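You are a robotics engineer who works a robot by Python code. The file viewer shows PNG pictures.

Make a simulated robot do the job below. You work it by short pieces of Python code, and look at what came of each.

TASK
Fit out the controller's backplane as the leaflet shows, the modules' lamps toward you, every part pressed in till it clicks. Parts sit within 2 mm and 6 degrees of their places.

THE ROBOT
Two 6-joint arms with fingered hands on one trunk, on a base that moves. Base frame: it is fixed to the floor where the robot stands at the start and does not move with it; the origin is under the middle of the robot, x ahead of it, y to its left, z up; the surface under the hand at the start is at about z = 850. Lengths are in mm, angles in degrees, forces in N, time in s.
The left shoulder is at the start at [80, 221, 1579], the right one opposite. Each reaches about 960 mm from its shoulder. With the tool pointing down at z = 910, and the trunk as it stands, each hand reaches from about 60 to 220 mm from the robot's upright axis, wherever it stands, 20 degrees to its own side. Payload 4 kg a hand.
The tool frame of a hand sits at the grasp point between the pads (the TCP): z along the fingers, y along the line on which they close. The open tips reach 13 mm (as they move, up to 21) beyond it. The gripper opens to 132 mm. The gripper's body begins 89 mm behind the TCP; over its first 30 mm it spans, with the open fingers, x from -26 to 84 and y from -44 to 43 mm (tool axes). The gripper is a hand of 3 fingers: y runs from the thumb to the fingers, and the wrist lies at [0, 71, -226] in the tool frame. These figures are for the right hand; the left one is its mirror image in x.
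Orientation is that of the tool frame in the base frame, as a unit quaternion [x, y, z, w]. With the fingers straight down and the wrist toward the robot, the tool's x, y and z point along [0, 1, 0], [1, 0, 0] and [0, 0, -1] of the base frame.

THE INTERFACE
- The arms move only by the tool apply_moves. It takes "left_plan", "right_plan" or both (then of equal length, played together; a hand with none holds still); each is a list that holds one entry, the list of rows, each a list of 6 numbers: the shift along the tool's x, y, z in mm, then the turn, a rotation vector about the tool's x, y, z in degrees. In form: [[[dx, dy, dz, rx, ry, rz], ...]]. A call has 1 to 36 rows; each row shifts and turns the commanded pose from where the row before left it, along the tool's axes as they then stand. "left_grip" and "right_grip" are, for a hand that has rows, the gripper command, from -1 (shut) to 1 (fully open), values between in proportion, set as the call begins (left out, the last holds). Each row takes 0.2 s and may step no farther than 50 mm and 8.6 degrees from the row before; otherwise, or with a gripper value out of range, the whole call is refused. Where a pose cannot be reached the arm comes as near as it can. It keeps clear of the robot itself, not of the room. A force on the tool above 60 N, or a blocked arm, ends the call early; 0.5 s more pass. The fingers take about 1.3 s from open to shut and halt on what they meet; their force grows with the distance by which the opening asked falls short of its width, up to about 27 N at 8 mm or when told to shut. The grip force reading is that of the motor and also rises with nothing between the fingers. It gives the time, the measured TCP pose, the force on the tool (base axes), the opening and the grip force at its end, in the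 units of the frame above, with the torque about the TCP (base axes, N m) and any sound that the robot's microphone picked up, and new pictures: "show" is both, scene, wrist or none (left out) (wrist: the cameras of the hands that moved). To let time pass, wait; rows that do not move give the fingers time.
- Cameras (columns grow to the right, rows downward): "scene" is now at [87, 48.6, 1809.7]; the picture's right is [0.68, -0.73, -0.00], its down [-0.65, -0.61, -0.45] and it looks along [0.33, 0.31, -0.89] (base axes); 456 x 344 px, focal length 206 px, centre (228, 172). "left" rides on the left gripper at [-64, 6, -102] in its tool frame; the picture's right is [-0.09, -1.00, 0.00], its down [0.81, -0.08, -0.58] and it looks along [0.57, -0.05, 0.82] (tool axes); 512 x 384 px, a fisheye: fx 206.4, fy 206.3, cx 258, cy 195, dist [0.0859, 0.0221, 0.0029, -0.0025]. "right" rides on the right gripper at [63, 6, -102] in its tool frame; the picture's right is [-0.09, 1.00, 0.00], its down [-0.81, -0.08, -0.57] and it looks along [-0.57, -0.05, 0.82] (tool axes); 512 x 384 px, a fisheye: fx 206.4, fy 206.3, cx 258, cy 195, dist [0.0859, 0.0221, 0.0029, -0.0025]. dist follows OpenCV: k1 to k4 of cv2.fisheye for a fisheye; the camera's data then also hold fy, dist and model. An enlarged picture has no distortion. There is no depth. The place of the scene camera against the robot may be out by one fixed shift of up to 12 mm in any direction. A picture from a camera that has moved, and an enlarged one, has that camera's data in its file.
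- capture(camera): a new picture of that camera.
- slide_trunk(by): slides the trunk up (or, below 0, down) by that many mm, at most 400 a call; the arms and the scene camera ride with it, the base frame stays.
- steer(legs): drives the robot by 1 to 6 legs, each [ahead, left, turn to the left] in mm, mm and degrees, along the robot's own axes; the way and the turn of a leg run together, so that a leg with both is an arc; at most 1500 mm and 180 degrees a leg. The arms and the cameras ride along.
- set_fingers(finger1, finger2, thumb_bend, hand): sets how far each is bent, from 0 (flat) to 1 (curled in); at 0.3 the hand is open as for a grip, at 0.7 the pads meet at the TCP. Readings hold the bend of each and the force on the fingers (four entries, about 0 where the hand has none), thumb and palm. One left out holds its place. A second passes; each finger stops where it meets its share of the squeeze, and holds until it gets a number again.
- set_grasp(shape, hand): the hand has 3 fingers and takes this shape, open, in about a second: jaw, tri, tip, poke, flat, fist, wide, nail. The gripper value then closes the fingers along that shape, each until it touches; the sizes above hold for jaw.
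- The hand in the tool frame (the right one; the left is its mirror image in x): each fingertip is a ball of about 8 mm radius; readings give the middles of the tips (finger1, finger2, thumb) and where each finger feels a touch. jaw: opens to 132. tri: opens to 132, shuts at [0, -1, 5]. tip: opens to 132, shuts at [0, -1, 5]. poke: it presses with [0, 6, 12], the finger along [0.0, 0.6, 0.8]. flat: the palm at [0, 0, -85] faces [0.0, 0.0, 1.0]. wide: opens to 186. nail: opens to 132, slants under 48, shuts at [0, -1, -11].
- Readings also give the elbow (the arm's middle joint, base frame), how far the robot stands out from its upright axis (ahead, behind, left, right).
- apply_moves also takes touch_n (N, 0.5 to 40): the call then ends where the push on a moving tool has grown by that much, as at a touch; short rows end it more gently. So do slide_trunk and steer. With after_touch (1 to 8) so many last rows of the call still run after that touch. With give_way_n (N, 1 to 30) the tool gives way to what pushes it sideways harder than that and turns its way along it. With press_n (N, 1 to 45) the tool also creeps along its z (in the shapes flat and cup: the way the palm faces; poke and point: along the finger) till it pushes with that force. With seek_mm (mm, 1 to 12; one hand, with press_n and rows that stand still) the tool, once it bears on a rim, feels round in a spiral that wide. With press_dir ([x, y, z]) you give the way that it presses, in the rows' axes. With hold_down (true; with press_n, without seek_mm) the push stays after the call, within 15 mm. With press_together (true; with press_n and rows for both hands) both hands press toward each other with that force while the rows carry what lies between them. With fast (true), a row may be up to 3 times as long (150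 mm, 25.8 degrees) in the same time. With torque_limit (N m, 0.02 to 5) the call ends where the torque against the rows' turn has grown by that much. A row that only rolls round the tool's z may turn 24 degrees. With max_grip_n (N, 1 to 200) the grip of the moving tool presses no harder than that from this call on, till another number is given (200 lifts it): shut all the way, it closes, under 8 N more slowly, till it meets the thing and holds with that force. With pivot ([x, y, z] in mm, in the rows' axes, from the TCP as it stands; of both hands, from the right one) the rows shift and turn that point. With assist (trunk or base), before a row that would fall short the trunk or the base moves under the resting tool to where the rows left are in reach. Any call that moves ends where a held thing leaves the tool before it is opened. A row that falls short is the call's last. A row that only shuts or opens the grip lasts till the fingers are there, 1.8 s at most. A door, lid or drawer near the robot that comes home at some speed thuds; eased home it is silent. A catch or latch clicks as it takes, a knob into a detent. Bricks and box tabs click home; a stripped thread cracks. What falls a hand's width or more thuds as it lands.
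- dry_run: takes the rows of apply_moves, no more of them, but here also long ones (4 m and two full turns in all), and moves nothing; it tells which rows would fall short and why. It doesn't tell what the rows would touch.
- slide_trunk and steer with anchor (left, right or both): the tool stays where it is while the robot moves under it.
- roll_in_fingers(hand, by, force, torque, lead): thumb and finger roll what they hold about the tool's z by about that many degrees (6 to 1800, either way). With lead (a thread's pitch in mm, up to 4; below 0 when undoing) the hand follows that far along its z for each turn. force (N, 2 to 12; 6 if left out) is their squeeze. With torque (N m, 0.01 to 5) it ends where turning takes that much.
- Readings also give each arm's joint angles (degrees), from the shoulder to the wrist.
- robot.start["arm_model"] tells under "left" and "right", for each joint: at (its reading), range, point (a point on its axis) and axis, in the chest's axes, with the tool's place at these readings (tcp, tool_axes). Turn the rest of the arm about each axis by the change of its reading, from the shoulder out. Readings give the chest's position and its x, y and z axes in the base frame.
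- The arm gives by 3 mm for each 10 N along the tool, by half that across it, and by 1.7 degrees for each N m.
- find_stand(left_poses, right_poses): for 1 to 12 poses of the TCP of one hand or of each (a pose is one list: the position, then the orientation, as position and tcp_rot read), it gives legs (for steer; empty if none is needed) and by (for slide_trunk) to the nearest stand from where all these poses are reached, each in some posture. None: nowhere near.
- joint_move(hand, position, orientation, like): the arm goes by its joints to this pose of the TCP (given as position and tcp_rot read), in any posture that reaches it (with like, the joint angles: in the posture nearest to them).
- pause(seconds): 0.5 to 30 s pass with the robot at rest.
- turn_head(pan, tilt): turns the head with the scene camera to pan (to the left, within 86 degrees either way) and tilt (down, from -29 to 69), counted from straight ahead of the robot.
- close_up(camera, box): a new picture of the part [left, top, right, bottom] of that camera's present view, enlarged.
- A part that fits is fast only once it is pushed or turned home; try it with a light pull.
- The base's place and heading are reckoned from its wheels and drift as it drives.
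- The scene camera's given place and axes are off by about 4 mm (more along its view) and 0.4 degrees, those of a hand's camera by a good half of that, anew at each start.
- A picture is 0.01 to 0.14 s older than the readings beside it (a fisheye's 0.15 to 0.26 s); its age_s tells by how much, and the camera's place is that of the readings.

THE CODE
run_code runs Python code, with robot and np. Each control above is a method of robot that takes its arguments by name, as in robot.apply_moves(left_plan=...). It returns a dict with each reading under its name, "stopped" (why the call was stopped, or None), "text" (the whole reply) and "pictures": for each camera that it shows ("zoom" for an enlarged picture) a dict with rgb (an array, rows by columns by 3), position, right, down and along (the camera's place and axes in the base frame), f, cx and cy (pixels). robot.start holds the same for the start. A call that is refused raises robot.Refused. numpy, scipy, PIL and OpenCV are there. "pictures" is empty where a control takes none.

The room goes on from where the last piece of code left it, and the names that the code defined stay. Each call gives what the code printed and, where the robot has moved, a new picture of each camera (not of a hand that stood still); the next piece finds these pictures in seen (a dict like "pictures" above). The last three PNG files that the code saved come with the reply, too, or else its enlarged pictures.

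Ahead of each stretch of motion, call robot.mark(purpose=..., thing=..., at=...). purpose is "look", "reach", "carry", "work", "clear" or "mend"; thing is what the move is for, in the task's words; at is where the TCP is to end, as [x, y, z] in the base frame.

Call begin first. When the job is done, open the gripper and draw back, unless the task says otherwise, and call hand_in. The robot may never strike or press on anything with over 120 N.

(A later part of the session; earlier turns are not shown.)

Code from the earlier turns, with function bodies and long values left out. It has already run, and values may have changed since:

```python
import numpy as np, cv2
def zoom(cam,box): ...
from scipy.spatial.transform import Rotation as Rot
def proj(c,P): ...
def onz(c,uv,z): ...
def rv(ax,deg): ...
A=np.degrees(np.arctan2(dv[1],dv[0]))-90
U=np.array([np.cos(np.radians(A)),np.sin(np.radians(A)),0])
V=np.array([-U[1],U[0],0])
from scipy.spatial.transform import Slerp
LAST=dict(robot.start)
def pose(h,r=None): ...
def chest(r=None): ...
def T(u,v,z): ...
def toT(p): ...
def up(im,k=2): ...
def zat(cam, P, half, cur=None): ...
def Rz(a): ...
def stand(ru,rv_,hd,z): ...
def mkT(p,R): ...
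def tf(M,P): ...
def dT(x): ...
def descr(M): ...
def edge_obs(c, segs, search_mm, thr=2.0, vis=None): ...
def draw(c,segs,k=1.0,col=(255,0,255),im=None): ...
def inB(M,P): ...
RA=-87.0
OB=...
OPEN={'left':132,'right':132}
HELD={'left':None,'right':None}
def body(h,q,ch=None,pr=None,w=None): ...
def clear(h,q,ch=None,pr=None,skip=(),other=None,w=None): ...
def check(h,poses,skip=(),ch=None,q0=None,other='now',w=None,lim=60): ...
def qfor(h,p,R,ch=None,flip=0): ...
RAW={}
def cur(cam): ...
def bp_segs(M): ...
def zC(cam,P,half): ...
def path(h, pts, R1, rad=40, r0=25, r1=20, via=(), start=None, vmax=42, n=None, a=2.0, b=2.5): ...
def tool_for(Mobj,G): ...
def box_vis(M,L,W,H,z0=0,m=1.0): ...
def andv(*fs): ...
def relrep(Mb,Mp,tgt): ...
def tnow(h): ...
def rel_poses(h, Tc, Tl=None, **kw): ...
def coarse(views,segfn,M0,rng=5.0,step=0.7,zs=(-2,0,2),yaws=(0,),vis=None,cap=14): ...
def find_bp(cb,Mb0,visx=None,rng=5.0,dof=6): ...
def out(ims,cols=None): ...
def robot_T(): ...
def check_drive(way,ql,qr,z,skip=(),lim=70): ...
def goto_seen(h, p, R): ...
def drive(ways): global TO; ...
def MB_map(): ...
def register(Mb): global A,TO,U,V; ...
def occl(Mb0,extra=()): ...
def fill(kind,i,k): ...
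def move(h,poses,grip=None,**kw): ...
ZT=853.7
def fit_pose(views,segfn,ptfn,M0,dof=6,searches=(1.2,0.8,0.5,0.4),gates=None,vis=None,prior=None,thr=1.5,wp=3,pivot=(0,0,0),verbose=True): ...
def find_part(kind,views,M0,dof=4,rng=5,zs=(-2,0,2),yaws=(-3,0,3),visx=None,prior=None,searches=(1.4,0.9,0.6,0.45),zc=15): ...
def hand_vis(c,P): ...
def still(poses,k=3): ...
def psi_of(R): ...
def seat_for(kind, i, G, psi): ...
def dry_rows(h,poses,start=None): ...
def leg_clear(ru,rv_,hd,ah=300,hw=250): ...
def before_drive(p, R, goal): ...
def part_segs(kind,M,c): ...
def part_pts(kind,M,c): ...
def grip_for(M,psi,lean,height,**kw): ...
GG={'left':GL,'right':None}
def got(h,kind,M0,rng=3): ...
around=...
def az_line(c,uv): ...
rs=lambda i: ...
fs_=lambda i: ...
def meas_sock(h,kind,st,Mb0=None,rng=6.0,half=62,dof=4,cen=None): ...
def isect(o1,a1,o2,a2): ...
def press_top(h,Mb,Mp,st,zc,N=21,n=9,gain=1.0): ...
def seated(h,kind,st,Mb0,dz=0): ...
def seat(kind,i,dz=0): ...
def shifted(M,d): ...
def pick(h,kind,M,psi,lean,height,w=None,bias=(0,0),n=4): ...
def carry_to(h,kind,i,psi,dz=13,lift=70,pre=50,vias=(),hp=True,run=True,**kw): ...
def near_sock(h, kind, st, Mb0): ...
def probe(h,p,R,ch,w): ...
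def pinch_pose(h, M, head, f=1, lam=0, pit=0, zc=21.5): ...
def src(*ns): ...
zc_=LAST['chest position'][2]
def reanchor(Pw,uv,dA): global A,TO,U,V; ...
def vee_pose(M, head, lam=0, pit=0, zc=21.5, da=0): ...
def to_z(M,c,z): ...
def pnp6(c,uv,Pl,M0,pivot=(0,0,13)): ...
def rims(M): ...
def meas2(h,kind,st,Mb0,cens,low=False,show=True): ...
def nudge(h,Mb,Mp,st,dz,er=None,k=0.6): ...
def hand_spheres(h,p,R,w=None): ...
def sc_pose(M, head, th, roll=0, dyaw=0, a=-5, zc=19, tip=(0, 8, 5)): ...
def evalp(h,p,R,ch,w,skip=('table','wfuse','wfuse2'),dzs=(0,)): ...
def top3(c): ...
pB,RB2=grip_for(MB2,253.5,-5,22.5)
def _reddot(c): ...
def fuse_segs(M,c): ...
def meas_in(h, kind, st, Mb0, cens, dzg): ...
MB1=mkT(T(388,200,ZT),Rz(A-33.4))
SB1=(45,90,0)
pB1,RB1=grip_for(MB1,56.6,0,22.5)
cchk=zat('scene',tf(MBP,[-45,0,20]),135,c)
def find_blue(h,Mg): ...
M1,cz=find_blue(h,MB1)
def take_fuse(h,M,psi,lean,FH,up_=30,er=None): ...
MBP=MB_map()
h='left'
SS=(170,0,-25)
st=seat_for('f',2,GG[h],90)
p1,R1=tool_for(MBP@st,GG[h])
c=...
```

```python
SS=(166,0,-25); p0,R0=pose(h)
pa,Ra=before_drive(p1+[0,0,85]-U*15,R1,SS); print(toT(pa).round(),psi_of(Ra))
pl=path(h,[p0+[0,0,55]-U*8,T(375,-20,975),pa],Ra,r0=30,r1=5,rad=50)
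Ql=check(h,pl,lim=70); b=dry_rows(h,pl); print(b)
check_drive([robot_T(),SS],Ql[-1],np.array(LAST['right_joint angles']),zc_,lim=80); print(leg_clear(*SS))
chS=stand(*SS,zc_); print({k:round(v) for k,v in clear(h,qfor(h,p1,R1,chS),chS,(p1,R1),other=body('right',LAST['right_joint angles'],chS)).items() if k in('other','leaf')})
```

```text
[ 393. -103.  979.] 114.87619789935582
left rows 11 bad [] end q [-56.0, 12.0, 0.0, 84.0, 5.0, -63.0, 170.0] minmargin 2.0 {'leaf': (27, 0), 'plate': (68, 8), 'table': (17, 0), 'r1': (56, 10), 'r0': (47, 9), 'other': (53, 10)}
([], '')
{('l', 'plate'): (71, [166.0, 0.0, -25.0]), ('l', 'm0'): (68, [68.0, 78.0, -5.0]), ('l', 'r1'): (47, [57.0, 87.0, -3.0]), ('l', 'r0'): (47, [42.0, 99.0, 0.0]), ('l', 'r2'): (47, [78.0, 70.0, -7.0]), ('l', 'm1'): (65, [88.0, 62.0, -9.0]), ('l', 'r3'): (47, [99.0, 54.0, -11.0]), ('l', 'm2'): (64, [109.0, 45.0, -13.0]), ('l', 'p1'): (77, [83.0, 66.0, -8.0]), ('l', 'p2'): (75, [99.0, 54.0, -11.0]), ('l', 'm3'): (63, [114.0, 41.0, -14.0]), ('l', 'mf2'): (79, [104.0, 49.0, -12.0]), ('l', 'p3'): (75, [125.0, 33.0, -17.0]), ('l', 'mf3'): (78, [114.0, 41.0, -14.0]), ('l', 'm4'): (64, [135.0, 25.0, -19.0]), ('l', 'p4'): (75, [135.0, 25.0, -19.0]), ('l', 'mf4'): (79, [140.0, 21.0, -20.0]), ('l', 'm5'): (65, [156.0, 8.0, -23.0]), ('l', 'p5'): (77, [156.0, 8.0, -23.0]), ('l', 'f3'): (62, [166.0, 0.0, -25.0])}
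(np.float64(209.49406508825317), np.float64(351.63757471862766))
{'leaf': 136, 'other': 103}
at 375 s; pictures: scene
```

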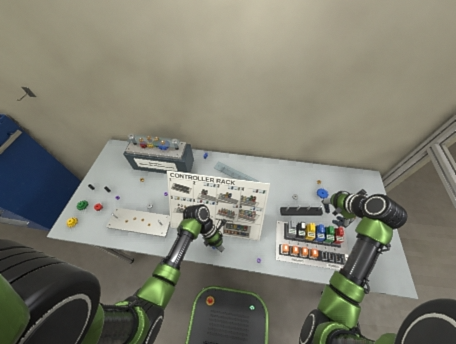

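```python
pa,Ra=before_drive(p1+[0,0,78]+V*15,R1,SS)
pl=path(h,[p0+[0,0,55]-U*8,T(380,-10,972),pa],Ra,r0=30,r1=5,rad=50); Ql=check(h,pl,lim=45); b=dry_rows(h,pl); print(b)
if not b[0]:
    robot.mark(purpose='carry',thing='blue fuse',at=[float(x) for x in p1])
    r=move(h,pl)
    if not r['stopped']:
        r=drive([SS]); cur(h); M0=MB_map(); cb=zC(h,tf(M0,[RA+5,-75,9]),70); out([draw(cb,bp_segs(M0),1.8)])
```

```text
left rows 11 bad [] end q [-54.0, 10.0, 0.0, 85.0, 7.0, -63.0, 168.0] minmargin 4.5 {'leaf': (27, 0), 'table': (17, 0), 'r0': (41, 10)}
([], '')
left t=377.9 stop=None uvz=[398.8, -83.2, 971.1] F=[-0.6, 0.5, -1.5] w=8.0 q=[-55, 10, 0, 86, 6, -63, 168] chest=1572.1 err=[-1.1, -0.3, -1.3]
legs [[143.0, -70.0, -25.0]] stop None t 380.1 at [165.    4.7 -24.9]
now [165.    2.  -24.9]
at 380 s; pictures: scene, right, left, v179.png
```

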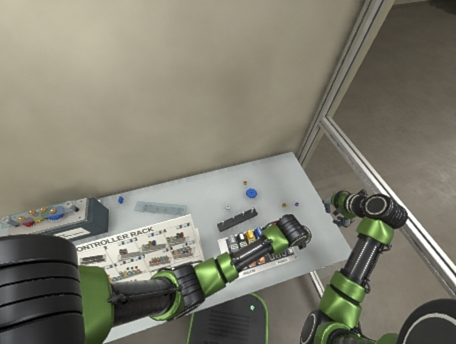

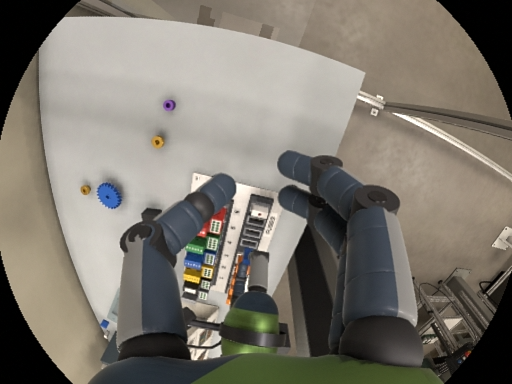

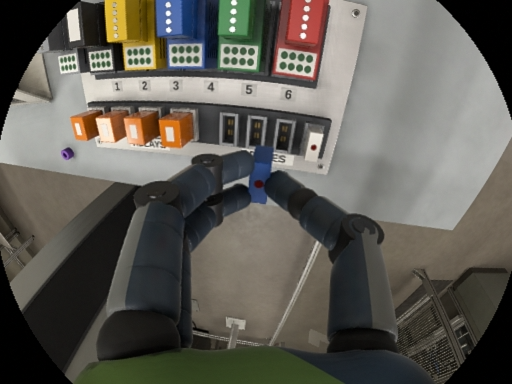

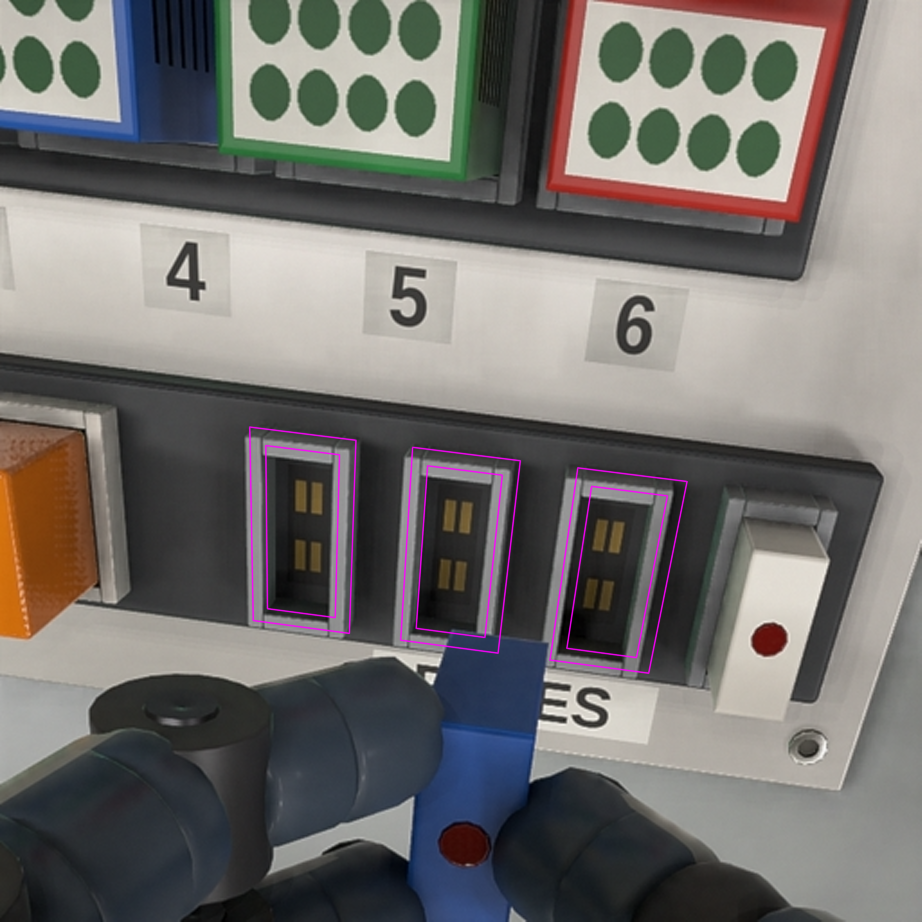

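```python
Mb=find_bp([cb],shifted(M0,[0,0,-2]),occl(M0,[box_vis(tnow(h)@GG[h],28,12,26,m=1.5)]),rng=5,dof=4); print(descr(Mb))
register(Mb); MBP=Mb.copy()
im=got(h,'fuse',tnow(h)@GG[h],rng=1.5)
p1,R1=tool_for(Mb@st@dT([0,0,14,0,0,0]),GG[h]); p1,R1=goto_seen(h,p1,R1)
ps_=still(path(h,[p1+[0,0,22],p1],R1,rad=18,r0=0,r1=15,vmax=25)); check(h,ps_,lim=15); b=dry_rows(h,ps_); print(b)
CF=[([RA+6,-85,9],50),([RA+6,-45,9],45)]
if not b[0]:
    r=move(h,ps_); ER=pose(h)[0]-p1; Mb,Mp,E=meas2(h,'fuse',st,Mb,CF)
```

```text
fit [(392, 0)] med 0.058 inl 0.94
([498.75, -229.0, 864.59], [-0.68, 0.0, 0.0])
registered: map was off by [-2.2  1.5] -0.18 robot [166.5  -0.5 -24.7]
fit [(159, 1)] med 0.014 inl 0.97
([413.9, -316.94, 943.39], [-0.53, -1.05, 0.13]) tips in part [[11.9, 10.2, 22.8], [-12.8, 9.3, 22.5], [-0.5, -13.2, 21.9]] [10.4, 10.4, 0.1, 0.1, 20.8, 0.0] [[-12.3, 11.1, 4.7], [12.4, 10.1, 5.3], [0.0, -12.3, 3.0]]
left rows 8 bad [] end q [-54.0, 14.0, 0.0, 69.0, 9.0, -51.0, 165.0] minmargin 5.0 {'plate': (-3, 4), 'f3': (2, 4)}
([], '')
left t=382.2 stop=None uvz=[411.1, -330.9, 907.3] F=[-0.1, -0.6, -0.3] w=7.6 q=[-55, 13, 0, 70, 8, -51, 166] chest=1572.2 err=[0.1, 2.6, 0.3]
  >> left_mean force: [0.02, -0.04, -0.11]
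fit [(204, 1)] med 0.012 inl 0.97
slip [-0.1 -0.  -0.2] 0.14
fit [(292, 0), (237, 0)] med 0.027 inl 1.0
bp ([500.03, -228.74, 866.28], [-0.35, 0.0, 0.0])
part vs seat: da,db,dz [0.04, -0.42, 14.0] roll,pitch,yaw [-0.22, -0.26, 0.04]
at 382 s; pictures: scene, left, v180.png
```

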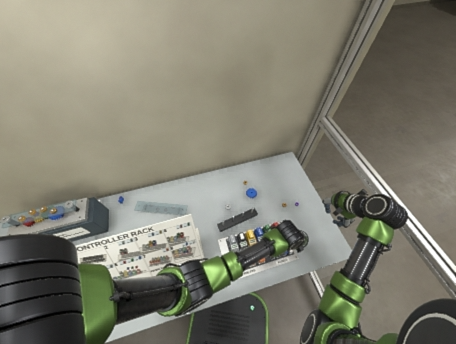

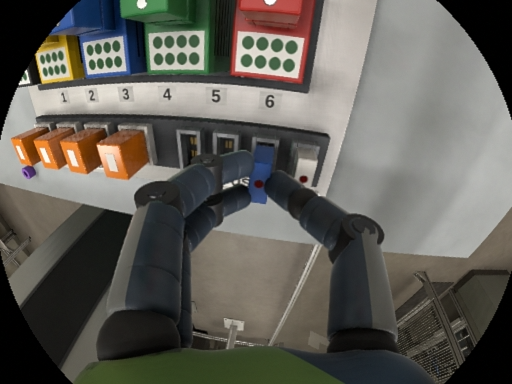

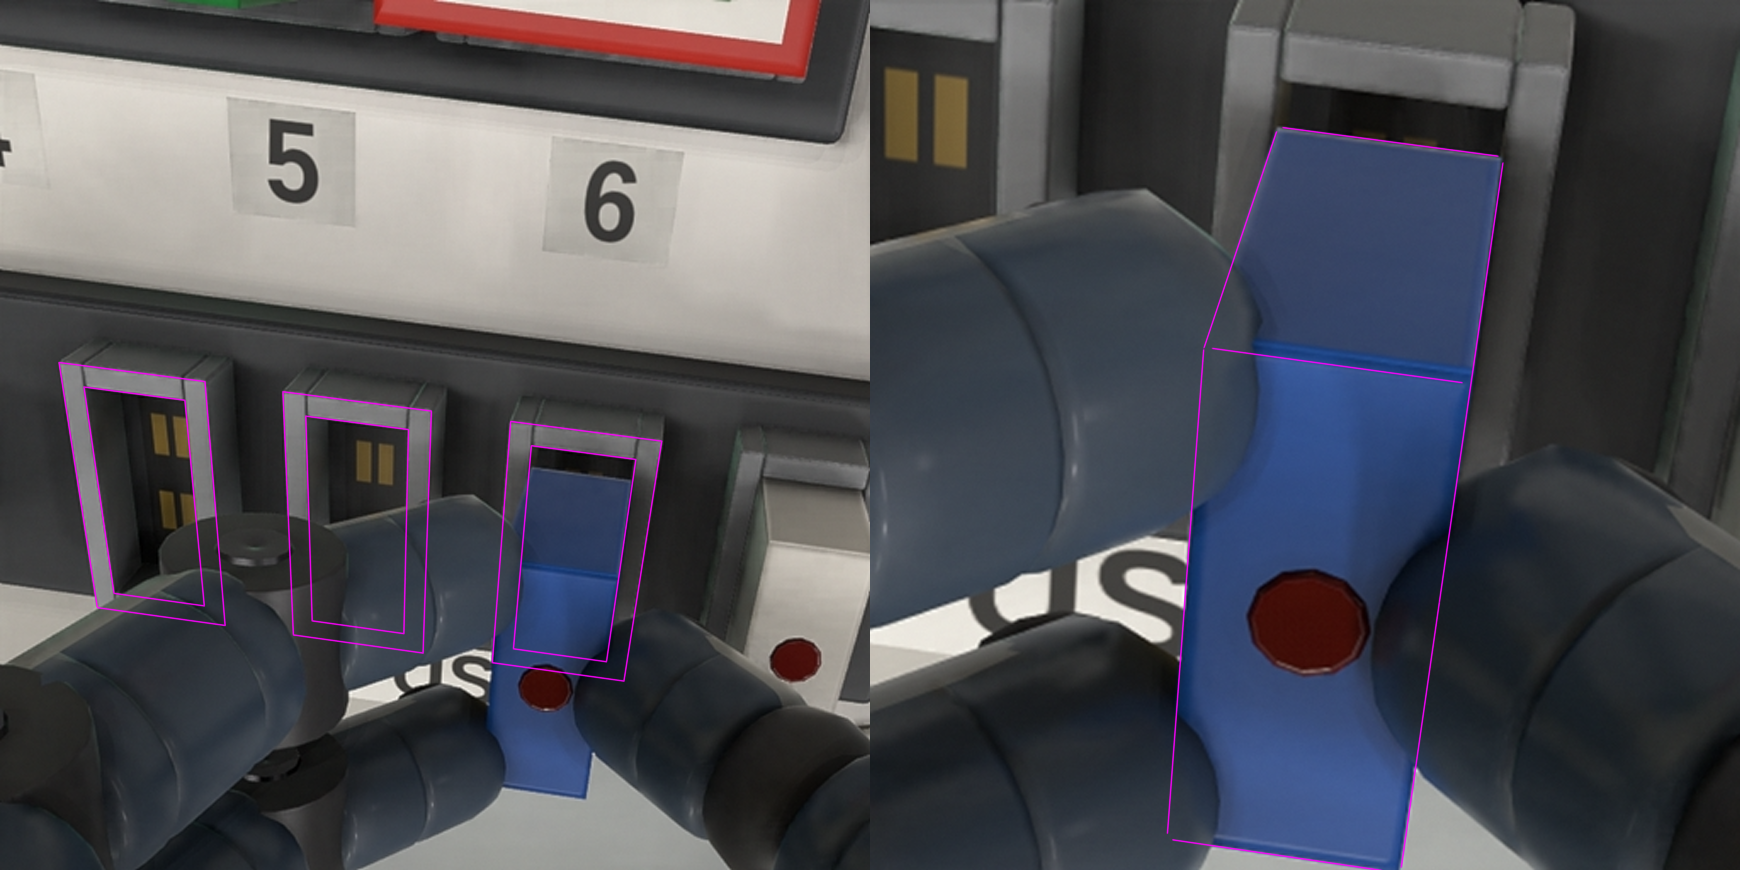

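```python
def st_tilt(Mb,st,deg):
    s=np.sign((Mb@st)[:3,0]@U); return dT([0,0,0,-deg*s,0,0])
def pose_for(h,Mb,Mp,st,dz,tilt,off=(0,0)):
    return rel_poses(h,Mb@st@dT([off[0],off[1],dz,0,0,0])@st_tilt(Mb,st,tilt)@np.linalg.inv(Mp))
p,R=pose_for(h,Mb,Mp,st,11.0,5); p=p+0.4*ER; p0,R0=pose(h); Rm=Slerp([0,1],Rot.from_matrix([R0,R]))(0.6).as_matrix()
ps_=still([((p0+p)/2,Rm),(p,R)],3); print(dry_rows(h,ps_))
r=move(h,ps_); ER=pose(h)[0]-p; Mb,Mp,E=meas2(h,'fuse',st,Mb,CF); print(st[:3,:3].round())
```

```text
([], '')
left t=383.3 stop=None uvz=[411.1, -327.9, 905.8] F=[1.0, -0.8, 0.3] w=7.3 q=[-54, 10, 0, 74, 11, -47, 164] chest=1572.2 err=[-0.2, -0.7, 1.4]
  >> left_mean force: [0.13, 0.21, -0.01]
fit [(191, 1)] med 0.018 inl 0.97
slip [ 0.  -0.1  0.1] 0.26
fit [(280, 0), (210, 0)] med 0.028 inl 1.0
bp ([500.16, -230.52, 866.38], [-0.33, 0.0, 0.0])
part vs seat: da,db,dz [-0.2, 1.74, 11.85] roll,pitch,yaw [-4.82, 0.19, 0.24]
[[1. 0. 0.]
 [0. 1. 0.]
 [0. 0. 1.]]
at 383 s; pictures: scene, left, v181.png
```

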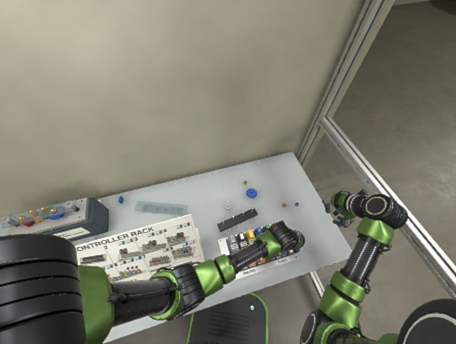

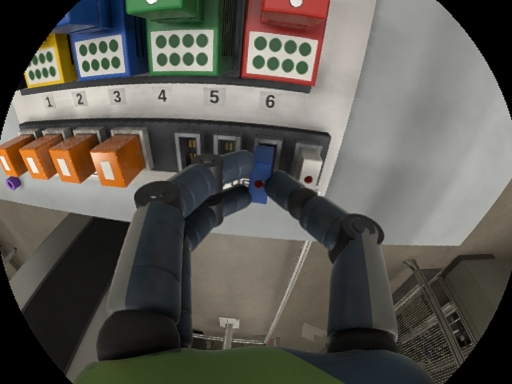

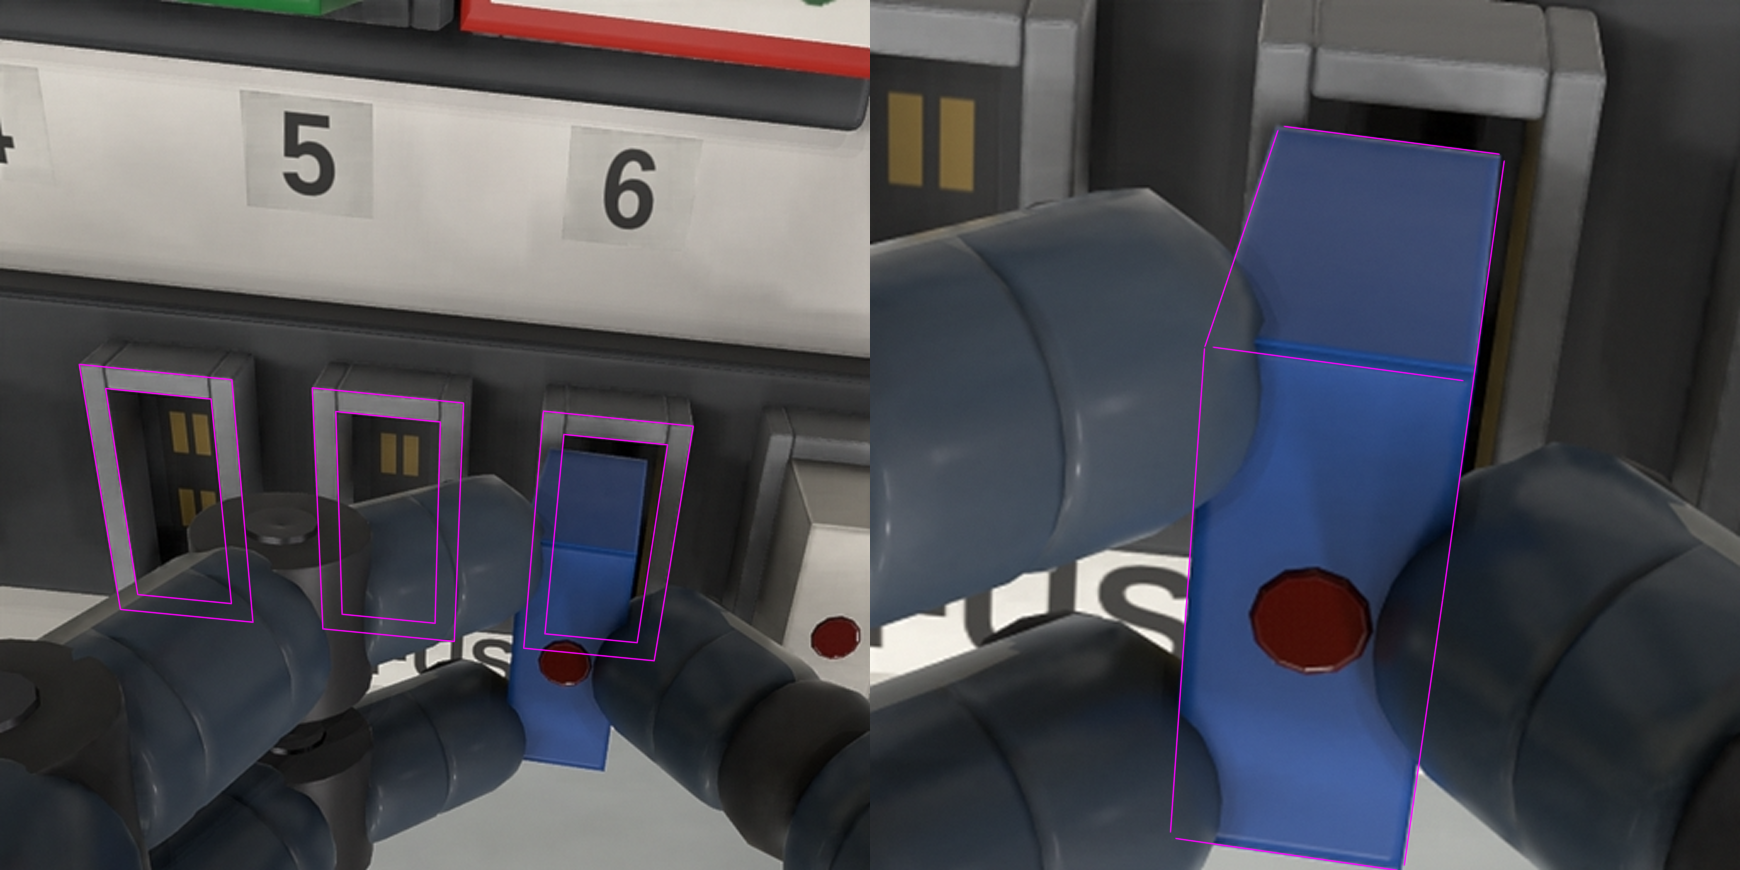

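```python
p,R=pose_for(h,Mb,Mp,st,10.2,5); r=move(h,still([(p+[0,0,0.6],R),(p,R)],2)); Mb,Mp,E=meas2(h,'fuse',st,Mb,CF)
```

```text
left t=384.2 stop=None uvz=[411.6, -330.2, 903.8] F=[0.5, -0.8, 0.3] w=7.6 q=[-54, 10, 0, 73, 11, -46, 164] chest=1572.2 err=[0.5, -0.6, -0.3]
  >> left_mean force: [0.69, -0.51, 0.28]
fit [(160, 0)] med 0.034 inl 0.95
slip [-0.2 -0.8  0.2] 3.56
fit [(241, 0), (218, 0)] med 0.03 inl 1.0
bp ([499.9, -229.85, 865.36], [-0.37, 0.0, 0.0])
part vs seat: da,db,dz [0.61, -2.59, 10.19] roll,pitch,yaw [-6.73, -0.21, 3.64]
at 384 s; pictures: scene, v182.png
```

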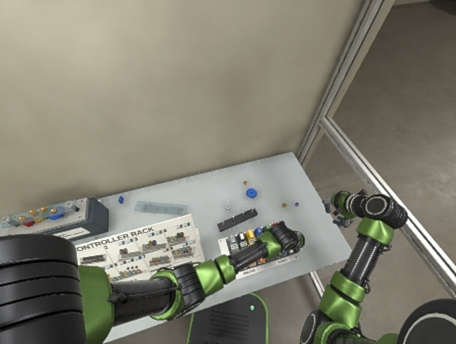

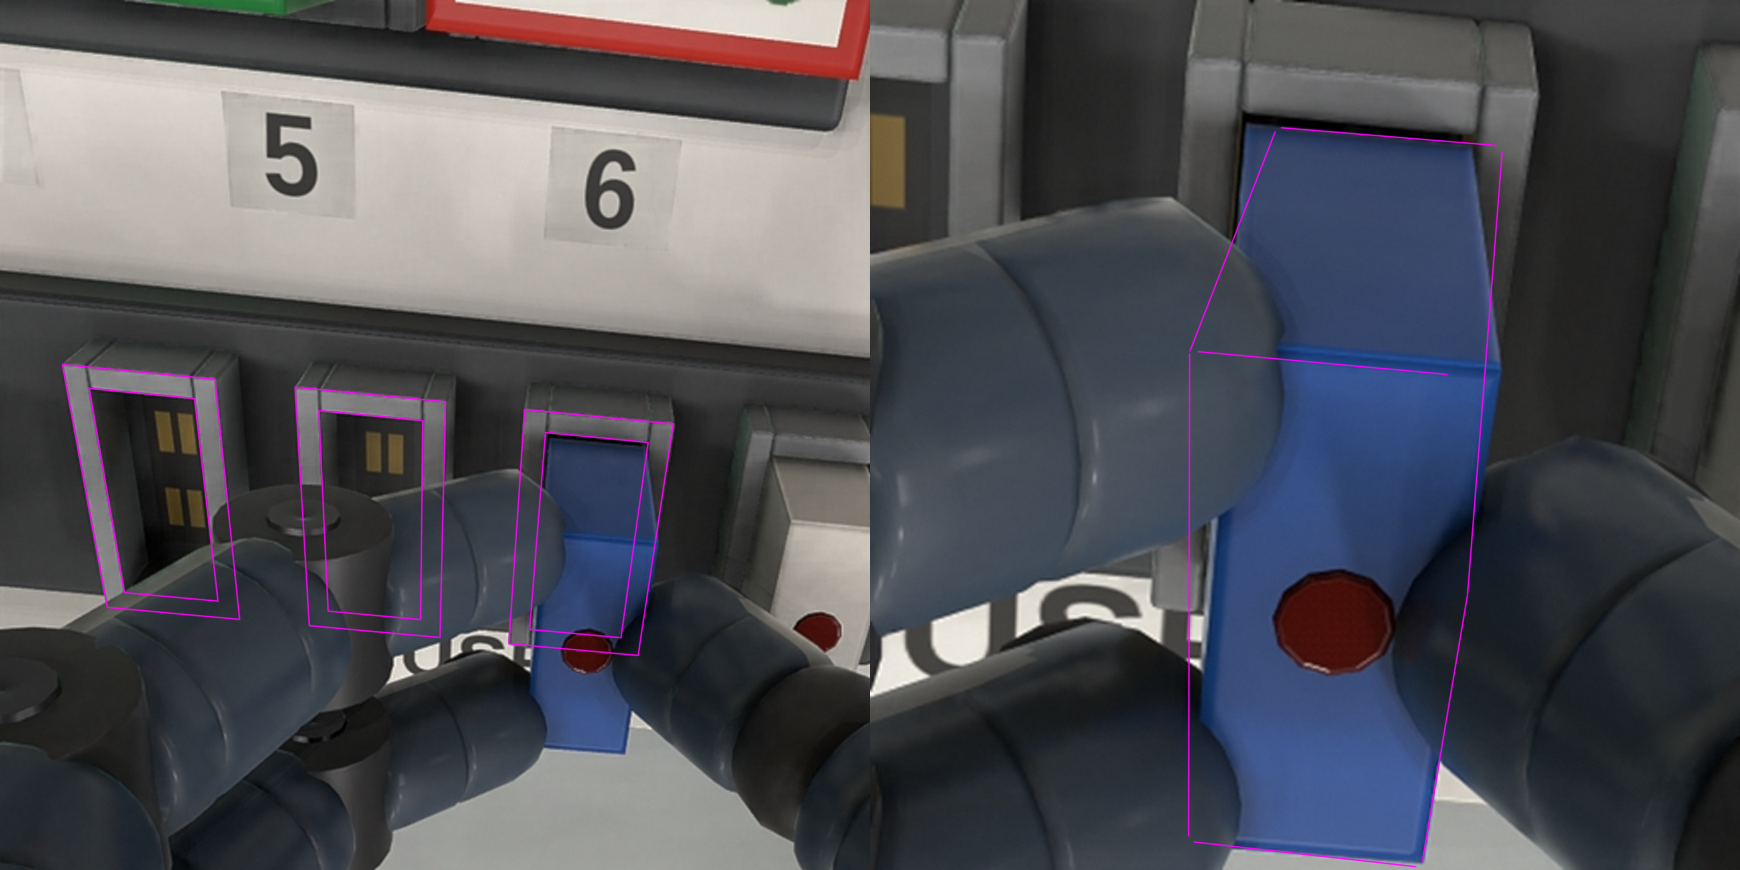

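```python
def refit(h,st,Mb,dz,rolls=(-6,-3,0,3,6,9),show=True):
    cp=zC(h,tf(Mb@st,[0,0,dz+13]),23); best=None
    for ro in rolls:
        M0=Mb@st@dT([0,0,dz,ro,0,0]); vx=lambda c,P:inB(Mb,P)[:,2]>10.6
        M1=coarse([cp],lambda M,c_:part_segs('fuse',M,c_),M0,rng=1.4,step=0.35,zs=(-1,0,1),vis=andv(hand_vis,vx))
        M=fit_pose([cp],lambda M,c_:part_segs('fuse',M,c_),lambda M,c_:part_pts('fuse',M,c_),M1,6,(1.0,0.6,0.4),vis=lambda M,c_,P:andv(hand_vis,vx)(c_,P),prior=[0.2,0.2,0.3,0,0.3,0],thr=1.0,wp=6,pivot=(0,0,20),verbose=False)
        o=edge_obs(cp,part_segs('fuse',M,cp),0.2,1.0,lambda c_,P:andv(hand_vis,vx)(c_,P)); d=_reddot(cp)[0]; e=np.linalg.norm(d-proj(cp,tf(M,[[0,0,26.2]])),axis=1).min()
        sc=len(o)-3*e
        if best is None or sc>best[0]: best=(sc,M,len(o),e)
    Mp=best[1]; print('edges',best[2],'dot px',round(best[3],1)); E=relrep(Mb,Mp,st); print('grip point vs seat',inB(Mb@st,tf(Mp,[0,0,22])).round(2))
    GG[h]=np.linalg.inv(tnow(h))@Mp; print('tips in part',inB(GG[h],np.array(LAST[h+'_fingertips'],float)).round(1).tolist(),LAST[h+'_finger forces'])
    if show: out([draw(cp,part_segs('fuse',Mp,cp),1.7)])
    return Mp,E
Mp,E=refit(h,st,Mb,9.5); print(LAST.get('left_touch'))
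```

```text
edges 165 dot px 4.1
part vs seat: da,db,dz [1.66, -0.03, 11.23] roll,pitch,yaw [1.13, -1.34, -0.08]
grip point vs seat [ 1.1 -0.5 33.2]
tips in part [[10.5, 9.7, 21.5], [-12.9, 9.9, 22.2], [-1.0, -12.3, 21.4]] [10.6, 10.3, 0.0, 0.0, 21.6, 0.0]
[[-12.0, 4.5, 4.3], [11.5, 4.4, 4.1], [0.0, -7.2, 4.2]]
at 384 s; pictures: v183.png
```

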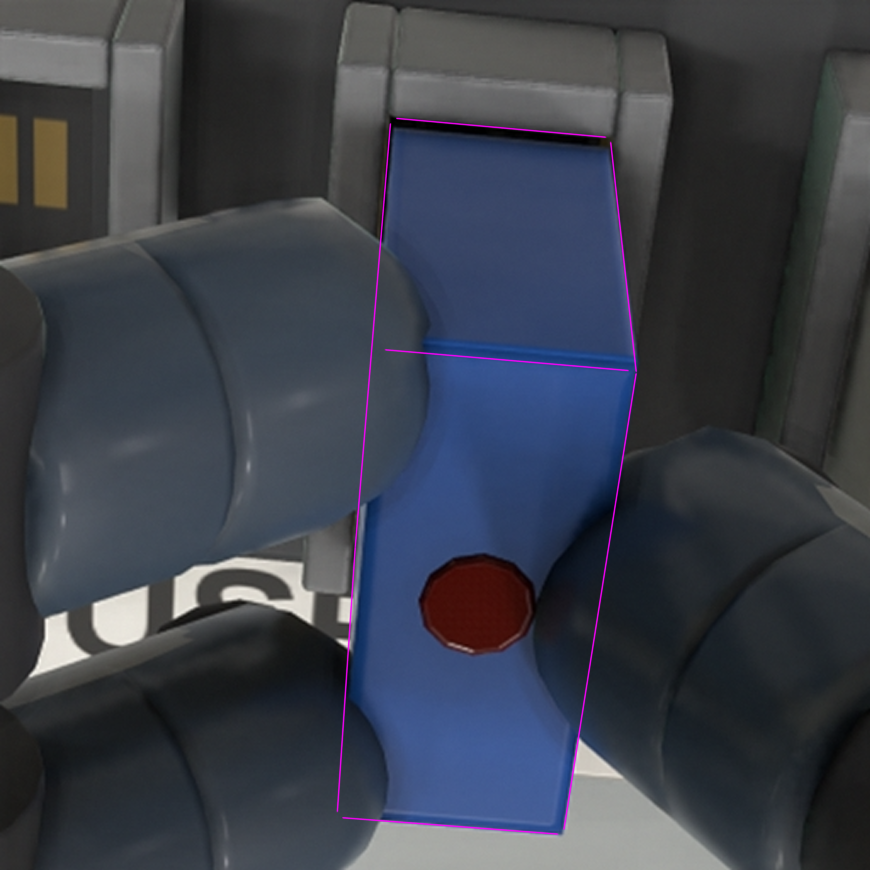

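```python
def lean_in(h,deg,ds,shift=(0,0),touch=8,n_turn=3):
    p0,R0=pose(h); g=p0+R0@np.array([0,-0.5,4.2]); ps=[]
    for i,d in enumerate(ds):
        k=min(1,(i+1)/n_turn); Q=rv(U,-deg*k); ps.append((g+Q@(p0-g)+(U*shift[0]+V*shift[1])*k-[0,0,d],Q@R0))
    b=dry_rows(h,ps); assert not b[0],b
    r=move(h,ps,touch_n=touch); print('went',round(p0[2]-pose(h)[0][2],1),LAST[h+'_finger forces'],LAST.get(h+'_touch')); return r
robot.mark(purpose='work',thing='blue fuse',at=[float(x) for x in pose(h)[0]-[0,0,9.5]])
r=lean_in(h,6,[1.0,2.2,3.6,5.2,7.0,8.8],shift=(0,0.6))
cur(h); Mb=find_bp([zC(h,tf(Mb,c_),hf) for c_,hf in CF],Mb,occl(Mb,[box_vis(Mb@st@dT([0,0,5,0,0,0]),28,12,26,m=2.5)]),rng=3.5,dof=4); Mp,E=refit(h,st,Mb,5)
```

```text
left t=386.2 stop=stopped in row 6 (left hand): the force on the tool changed by as much as was asked; the c uvz=[412.6, -328.1, 897.5] F=[0.6, 0.9, 0.6] w=7.5 q=[-54, 6, 0, 76, 15, -39, 160] chest=1572.1 err=[1.0, 1.1, 2.6]
went 6.3 [11.6, 10.9, 0.1, 0.1, 22.4, 0.0] [[-10.5, 4.4, 3.9], [12.1, 5.2, 4.4], [0.2, -6.0, 3.7]]
fit [(219, 0), (190, 0)] med 0.029 inl 1.0
edges 129 dot px 1.0
part vs seat: da,db,dz [0.5, 0.18, 6.26] roll,pitch,yaw [-2.87, 0.5, -0.54]
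grip point vs seat [ 0.7  1.3 28.2]
tips in part [[10.4, 9.8, 21.5], [-13.0, 10.0, 21.4], [-1.0, -12.2, 21.7]] [11.6, 10.9, 0.1, 0.1, 22.4, 0.0]
at 386 s; pictures: scene, left, v184.png
```

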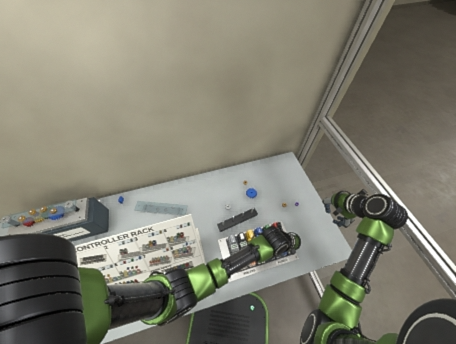

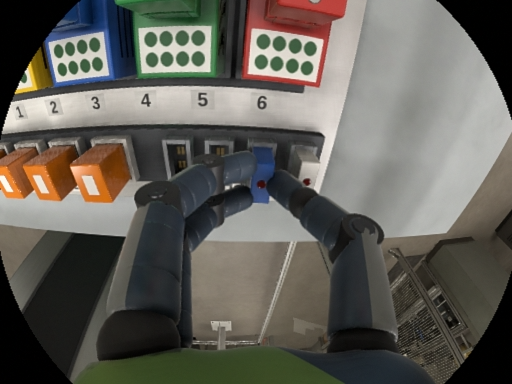

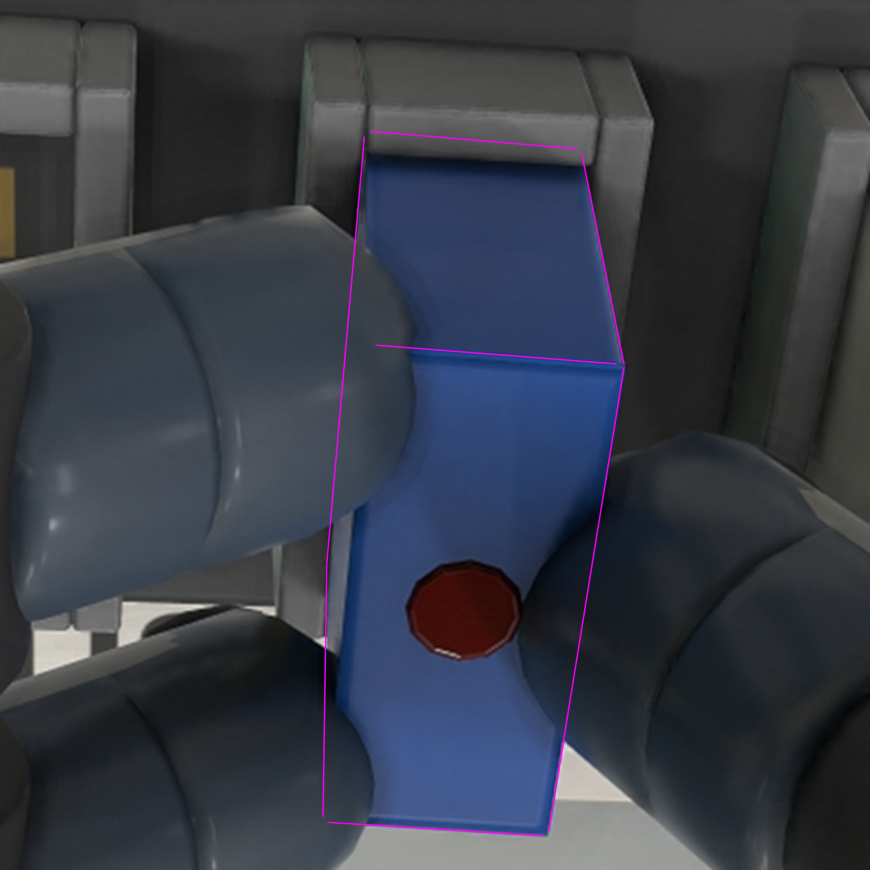

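```python
r=press_top(h,Mb,Mp,st,22,N=21,n=9,gain=0.5); print(LAST['left_finger forces'],LAST['left_touch'])
cur(h); cp=zC(h,tf(Mb@st,[3,-8,14]),32); out([up(cp['rgb'],1.7)])
```

```text
shift -0.35 -0.64
left t=388.2 stop=None uvz=[412.4, -329.3, 892.3] F=[-2.6, 4.7, 20.3] w=10.0 q=[-54, 7, 0, 74, 15, -38, 160] chest=1572.6
  >> left_mean force: [-1.34, 4.68, 16.51]
  >> heard: snap
[14.6, 14.2, 0.1, 0.0, 27.9, 0.0] [[-11.3, 5.8, 3.8], [12.1, 6.5, 4.3], [-0.2, -7.2, 2.8]]
at 388 s; pictures: scene, left, v185.png
```

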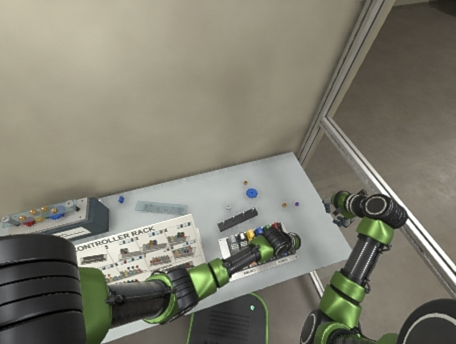

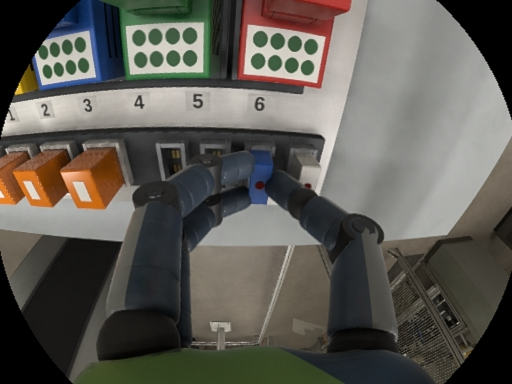

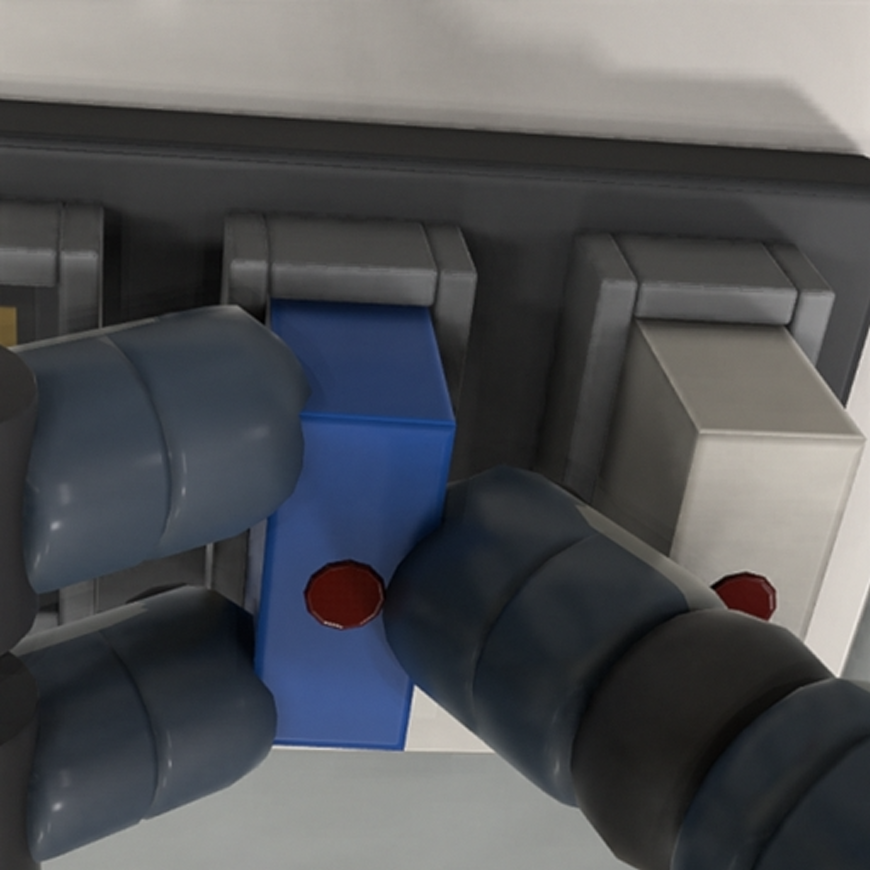

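```python
fill('f',2,'fuse'); HELD['left']=None; OPEN['left']=24
MB2=mkT(T(884,346,ZT),Rz(A+163.5)); pB,RB2=grip_for(MB2,253.5,-5,23)
c=cur('scene'); Pg=onz(c,np.array([[121.,200.]]),ZT+13)[0]; czs=zat('scene',Pg,60,c)
ch=chest(); print(ch[0][2])
for dz in (0,15,30,45): print(dz,probe('left',pB+[0,0,dz],RB2,ch,24),qfor('left',pB+[0,0,dz],RB2).round())
for uvz in [(880,280,912),(878,200,915),(872,100,925),(860,0,940),(840,-80,960),(800,-140,990)]:
    print(uvz,probe('left',T(*uvz),RB2,ch,24),qfor('left',T(*uvz),RB2).round())
czl=zat('scene',T(556,60,1165),170,c); 
def leafsegs(): 
    return [(T(556,3,1165),T(556,425,1165),None),(T(439,3,854),T(556,3,1165),None),(T(640,3,854),T(556,3,1165),None)]
out([up(czs['rgb'],1.9),draw(czl,leafsegs(),1.9)])
```

```text
1572.6
0 D708 m32 q6=-50 bf2:4 wall:20 sample:26 [ 38.  32.   0.  34. -44. -50. -93.]
15 D698 m39 q6=-53 bf2:8 wall:20 sample:27 [ 38.  30.   0.  41. -41. -53. -97.]
30 D688 m45 q6=-56 bf2:19 wall:20 leaf:25 [  38.   28.    0.   47.  -39.  -56. -100.]
45 D679 m46 q6=-59 wall:20 leaf:22 sample:32 [  38.   27.    0.   52.  -38.  -59. -103.]
(880, 280, 912) D677 m44 q6=-62 leaf:14 wall:24 bf2:39 [ 30.  25.   0.  52. -40. -62. -96.]
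(878, 200, 915) D672 m43 q6=-69 leaf:10 wall:26 bf2:109 [ 22.  24.   0.  55. -41. -69. -89.]
(872, 100, 925) D673 m38 q6=-77 leaf:15 wall:32 bf2:200 [ 11.  25.   0.  54. -41. -77. -82.]
(860, 0, 940) D681 m31 q6=-84 leaf:28 wall:44 pins:208 [ -0.  29.   0.  50. -41. -84. -74.]
(840, -80, 960) D687 m26 q6=-89 leaf:42 wall:64 pins:181 [ -8.  33.   0.  48. -39. -89. -68.]
(800, -140, 990) D673 m17 q6=-98 leaf:48 wall:104 gear:147 [-16.  32.   0.  54. -38. -98. -66.]
at 388 s; pictures: v186.png
```

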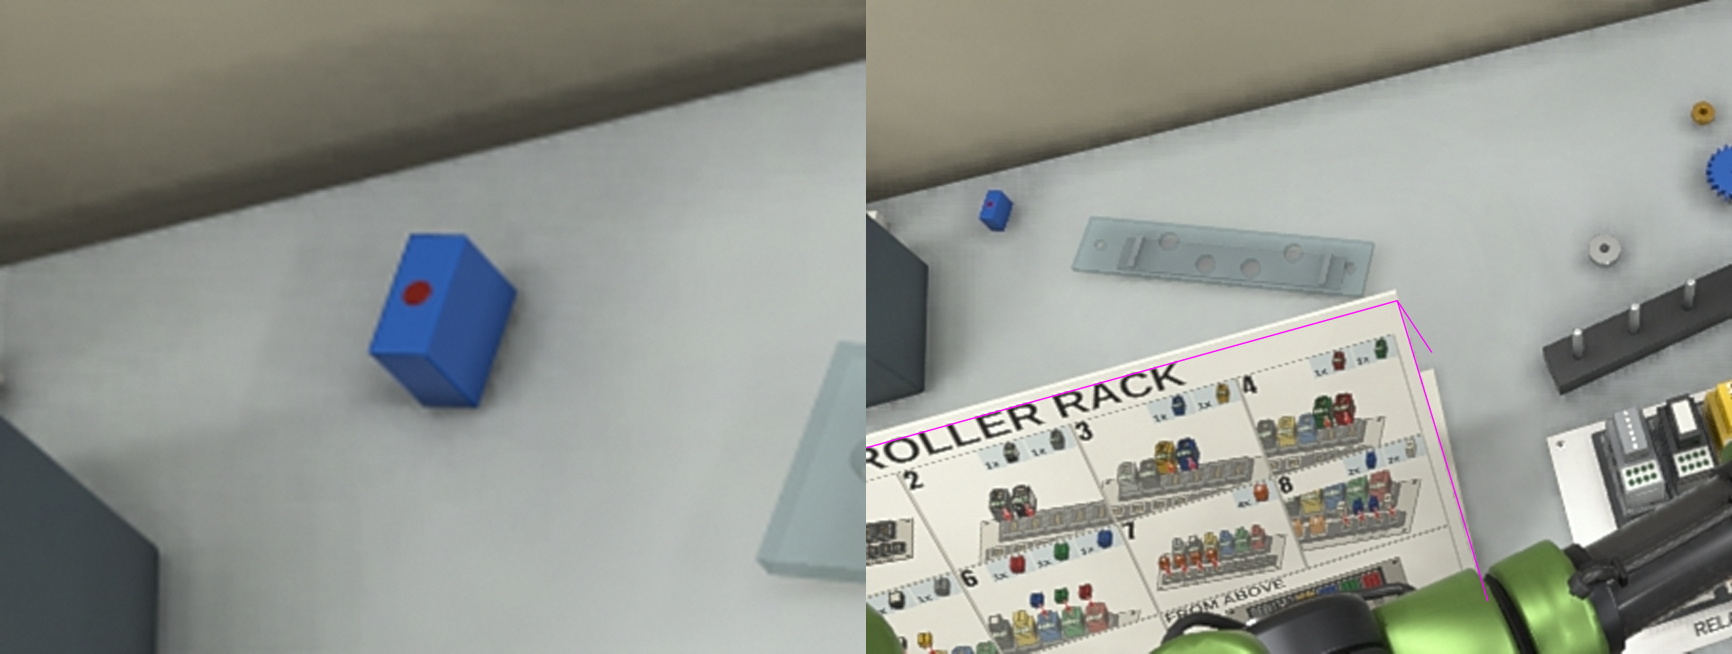

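```python
def draw_body(c,h,k,idx):
    im=np.ascontiguousarray(up(c['rgb'],k)); S=body(h,LAST[h+'_joint angles'],None,pose(h))
    for s in S[idx]:
        d=s[:3]-c['position']; L=np.linalg.norm(d); d/=L; e1=np.cross(d,[0.3,0.2,1]); e1/=np.linalg.norm(e1); e2=np.cross(d,e1)
        rr=s[3]*np.sqrt(1-(s[3]/L)**2); P=np.array([s[:3]-d*s[3]**2/L+rr*(np.cos(t)*e1+np.sin(t)*e2) for t in np.linspace(0,2*np.pi,40)])
        uv=(proj(c,P)+0.5)*k-0.5
        if np.abs(uv).max()<5000: cv2.polylines(im,[np.round(uv).astype(np.int32)],True,(255,0,255),1,cv2.LINE_AA)
    return im
c=cur('scene'); E_=np.array(LAST['left_elbow'],float); print(toT(E_)); cz=zat('scene',E_+(pose('left')[0]-E_)*0.15,210,c)
cur('right'); czr=zat('right',E_,260,RAW['right']) if False else None
c2=zat('scene',np.array(LAST['right_elbow'],float)+[0,0,30],200,c) if False else zoom('scene',[290,170,456,344])
out([draw_body(cz,'left',2,[6,8,11,13,15,17,18]),draw_body(c2,'right',2,[8,13,17,18,19,20,21,22])])
```

```text
[ 347.4   84.3 1204.5]
at 388 s; pictures: v187.png
```

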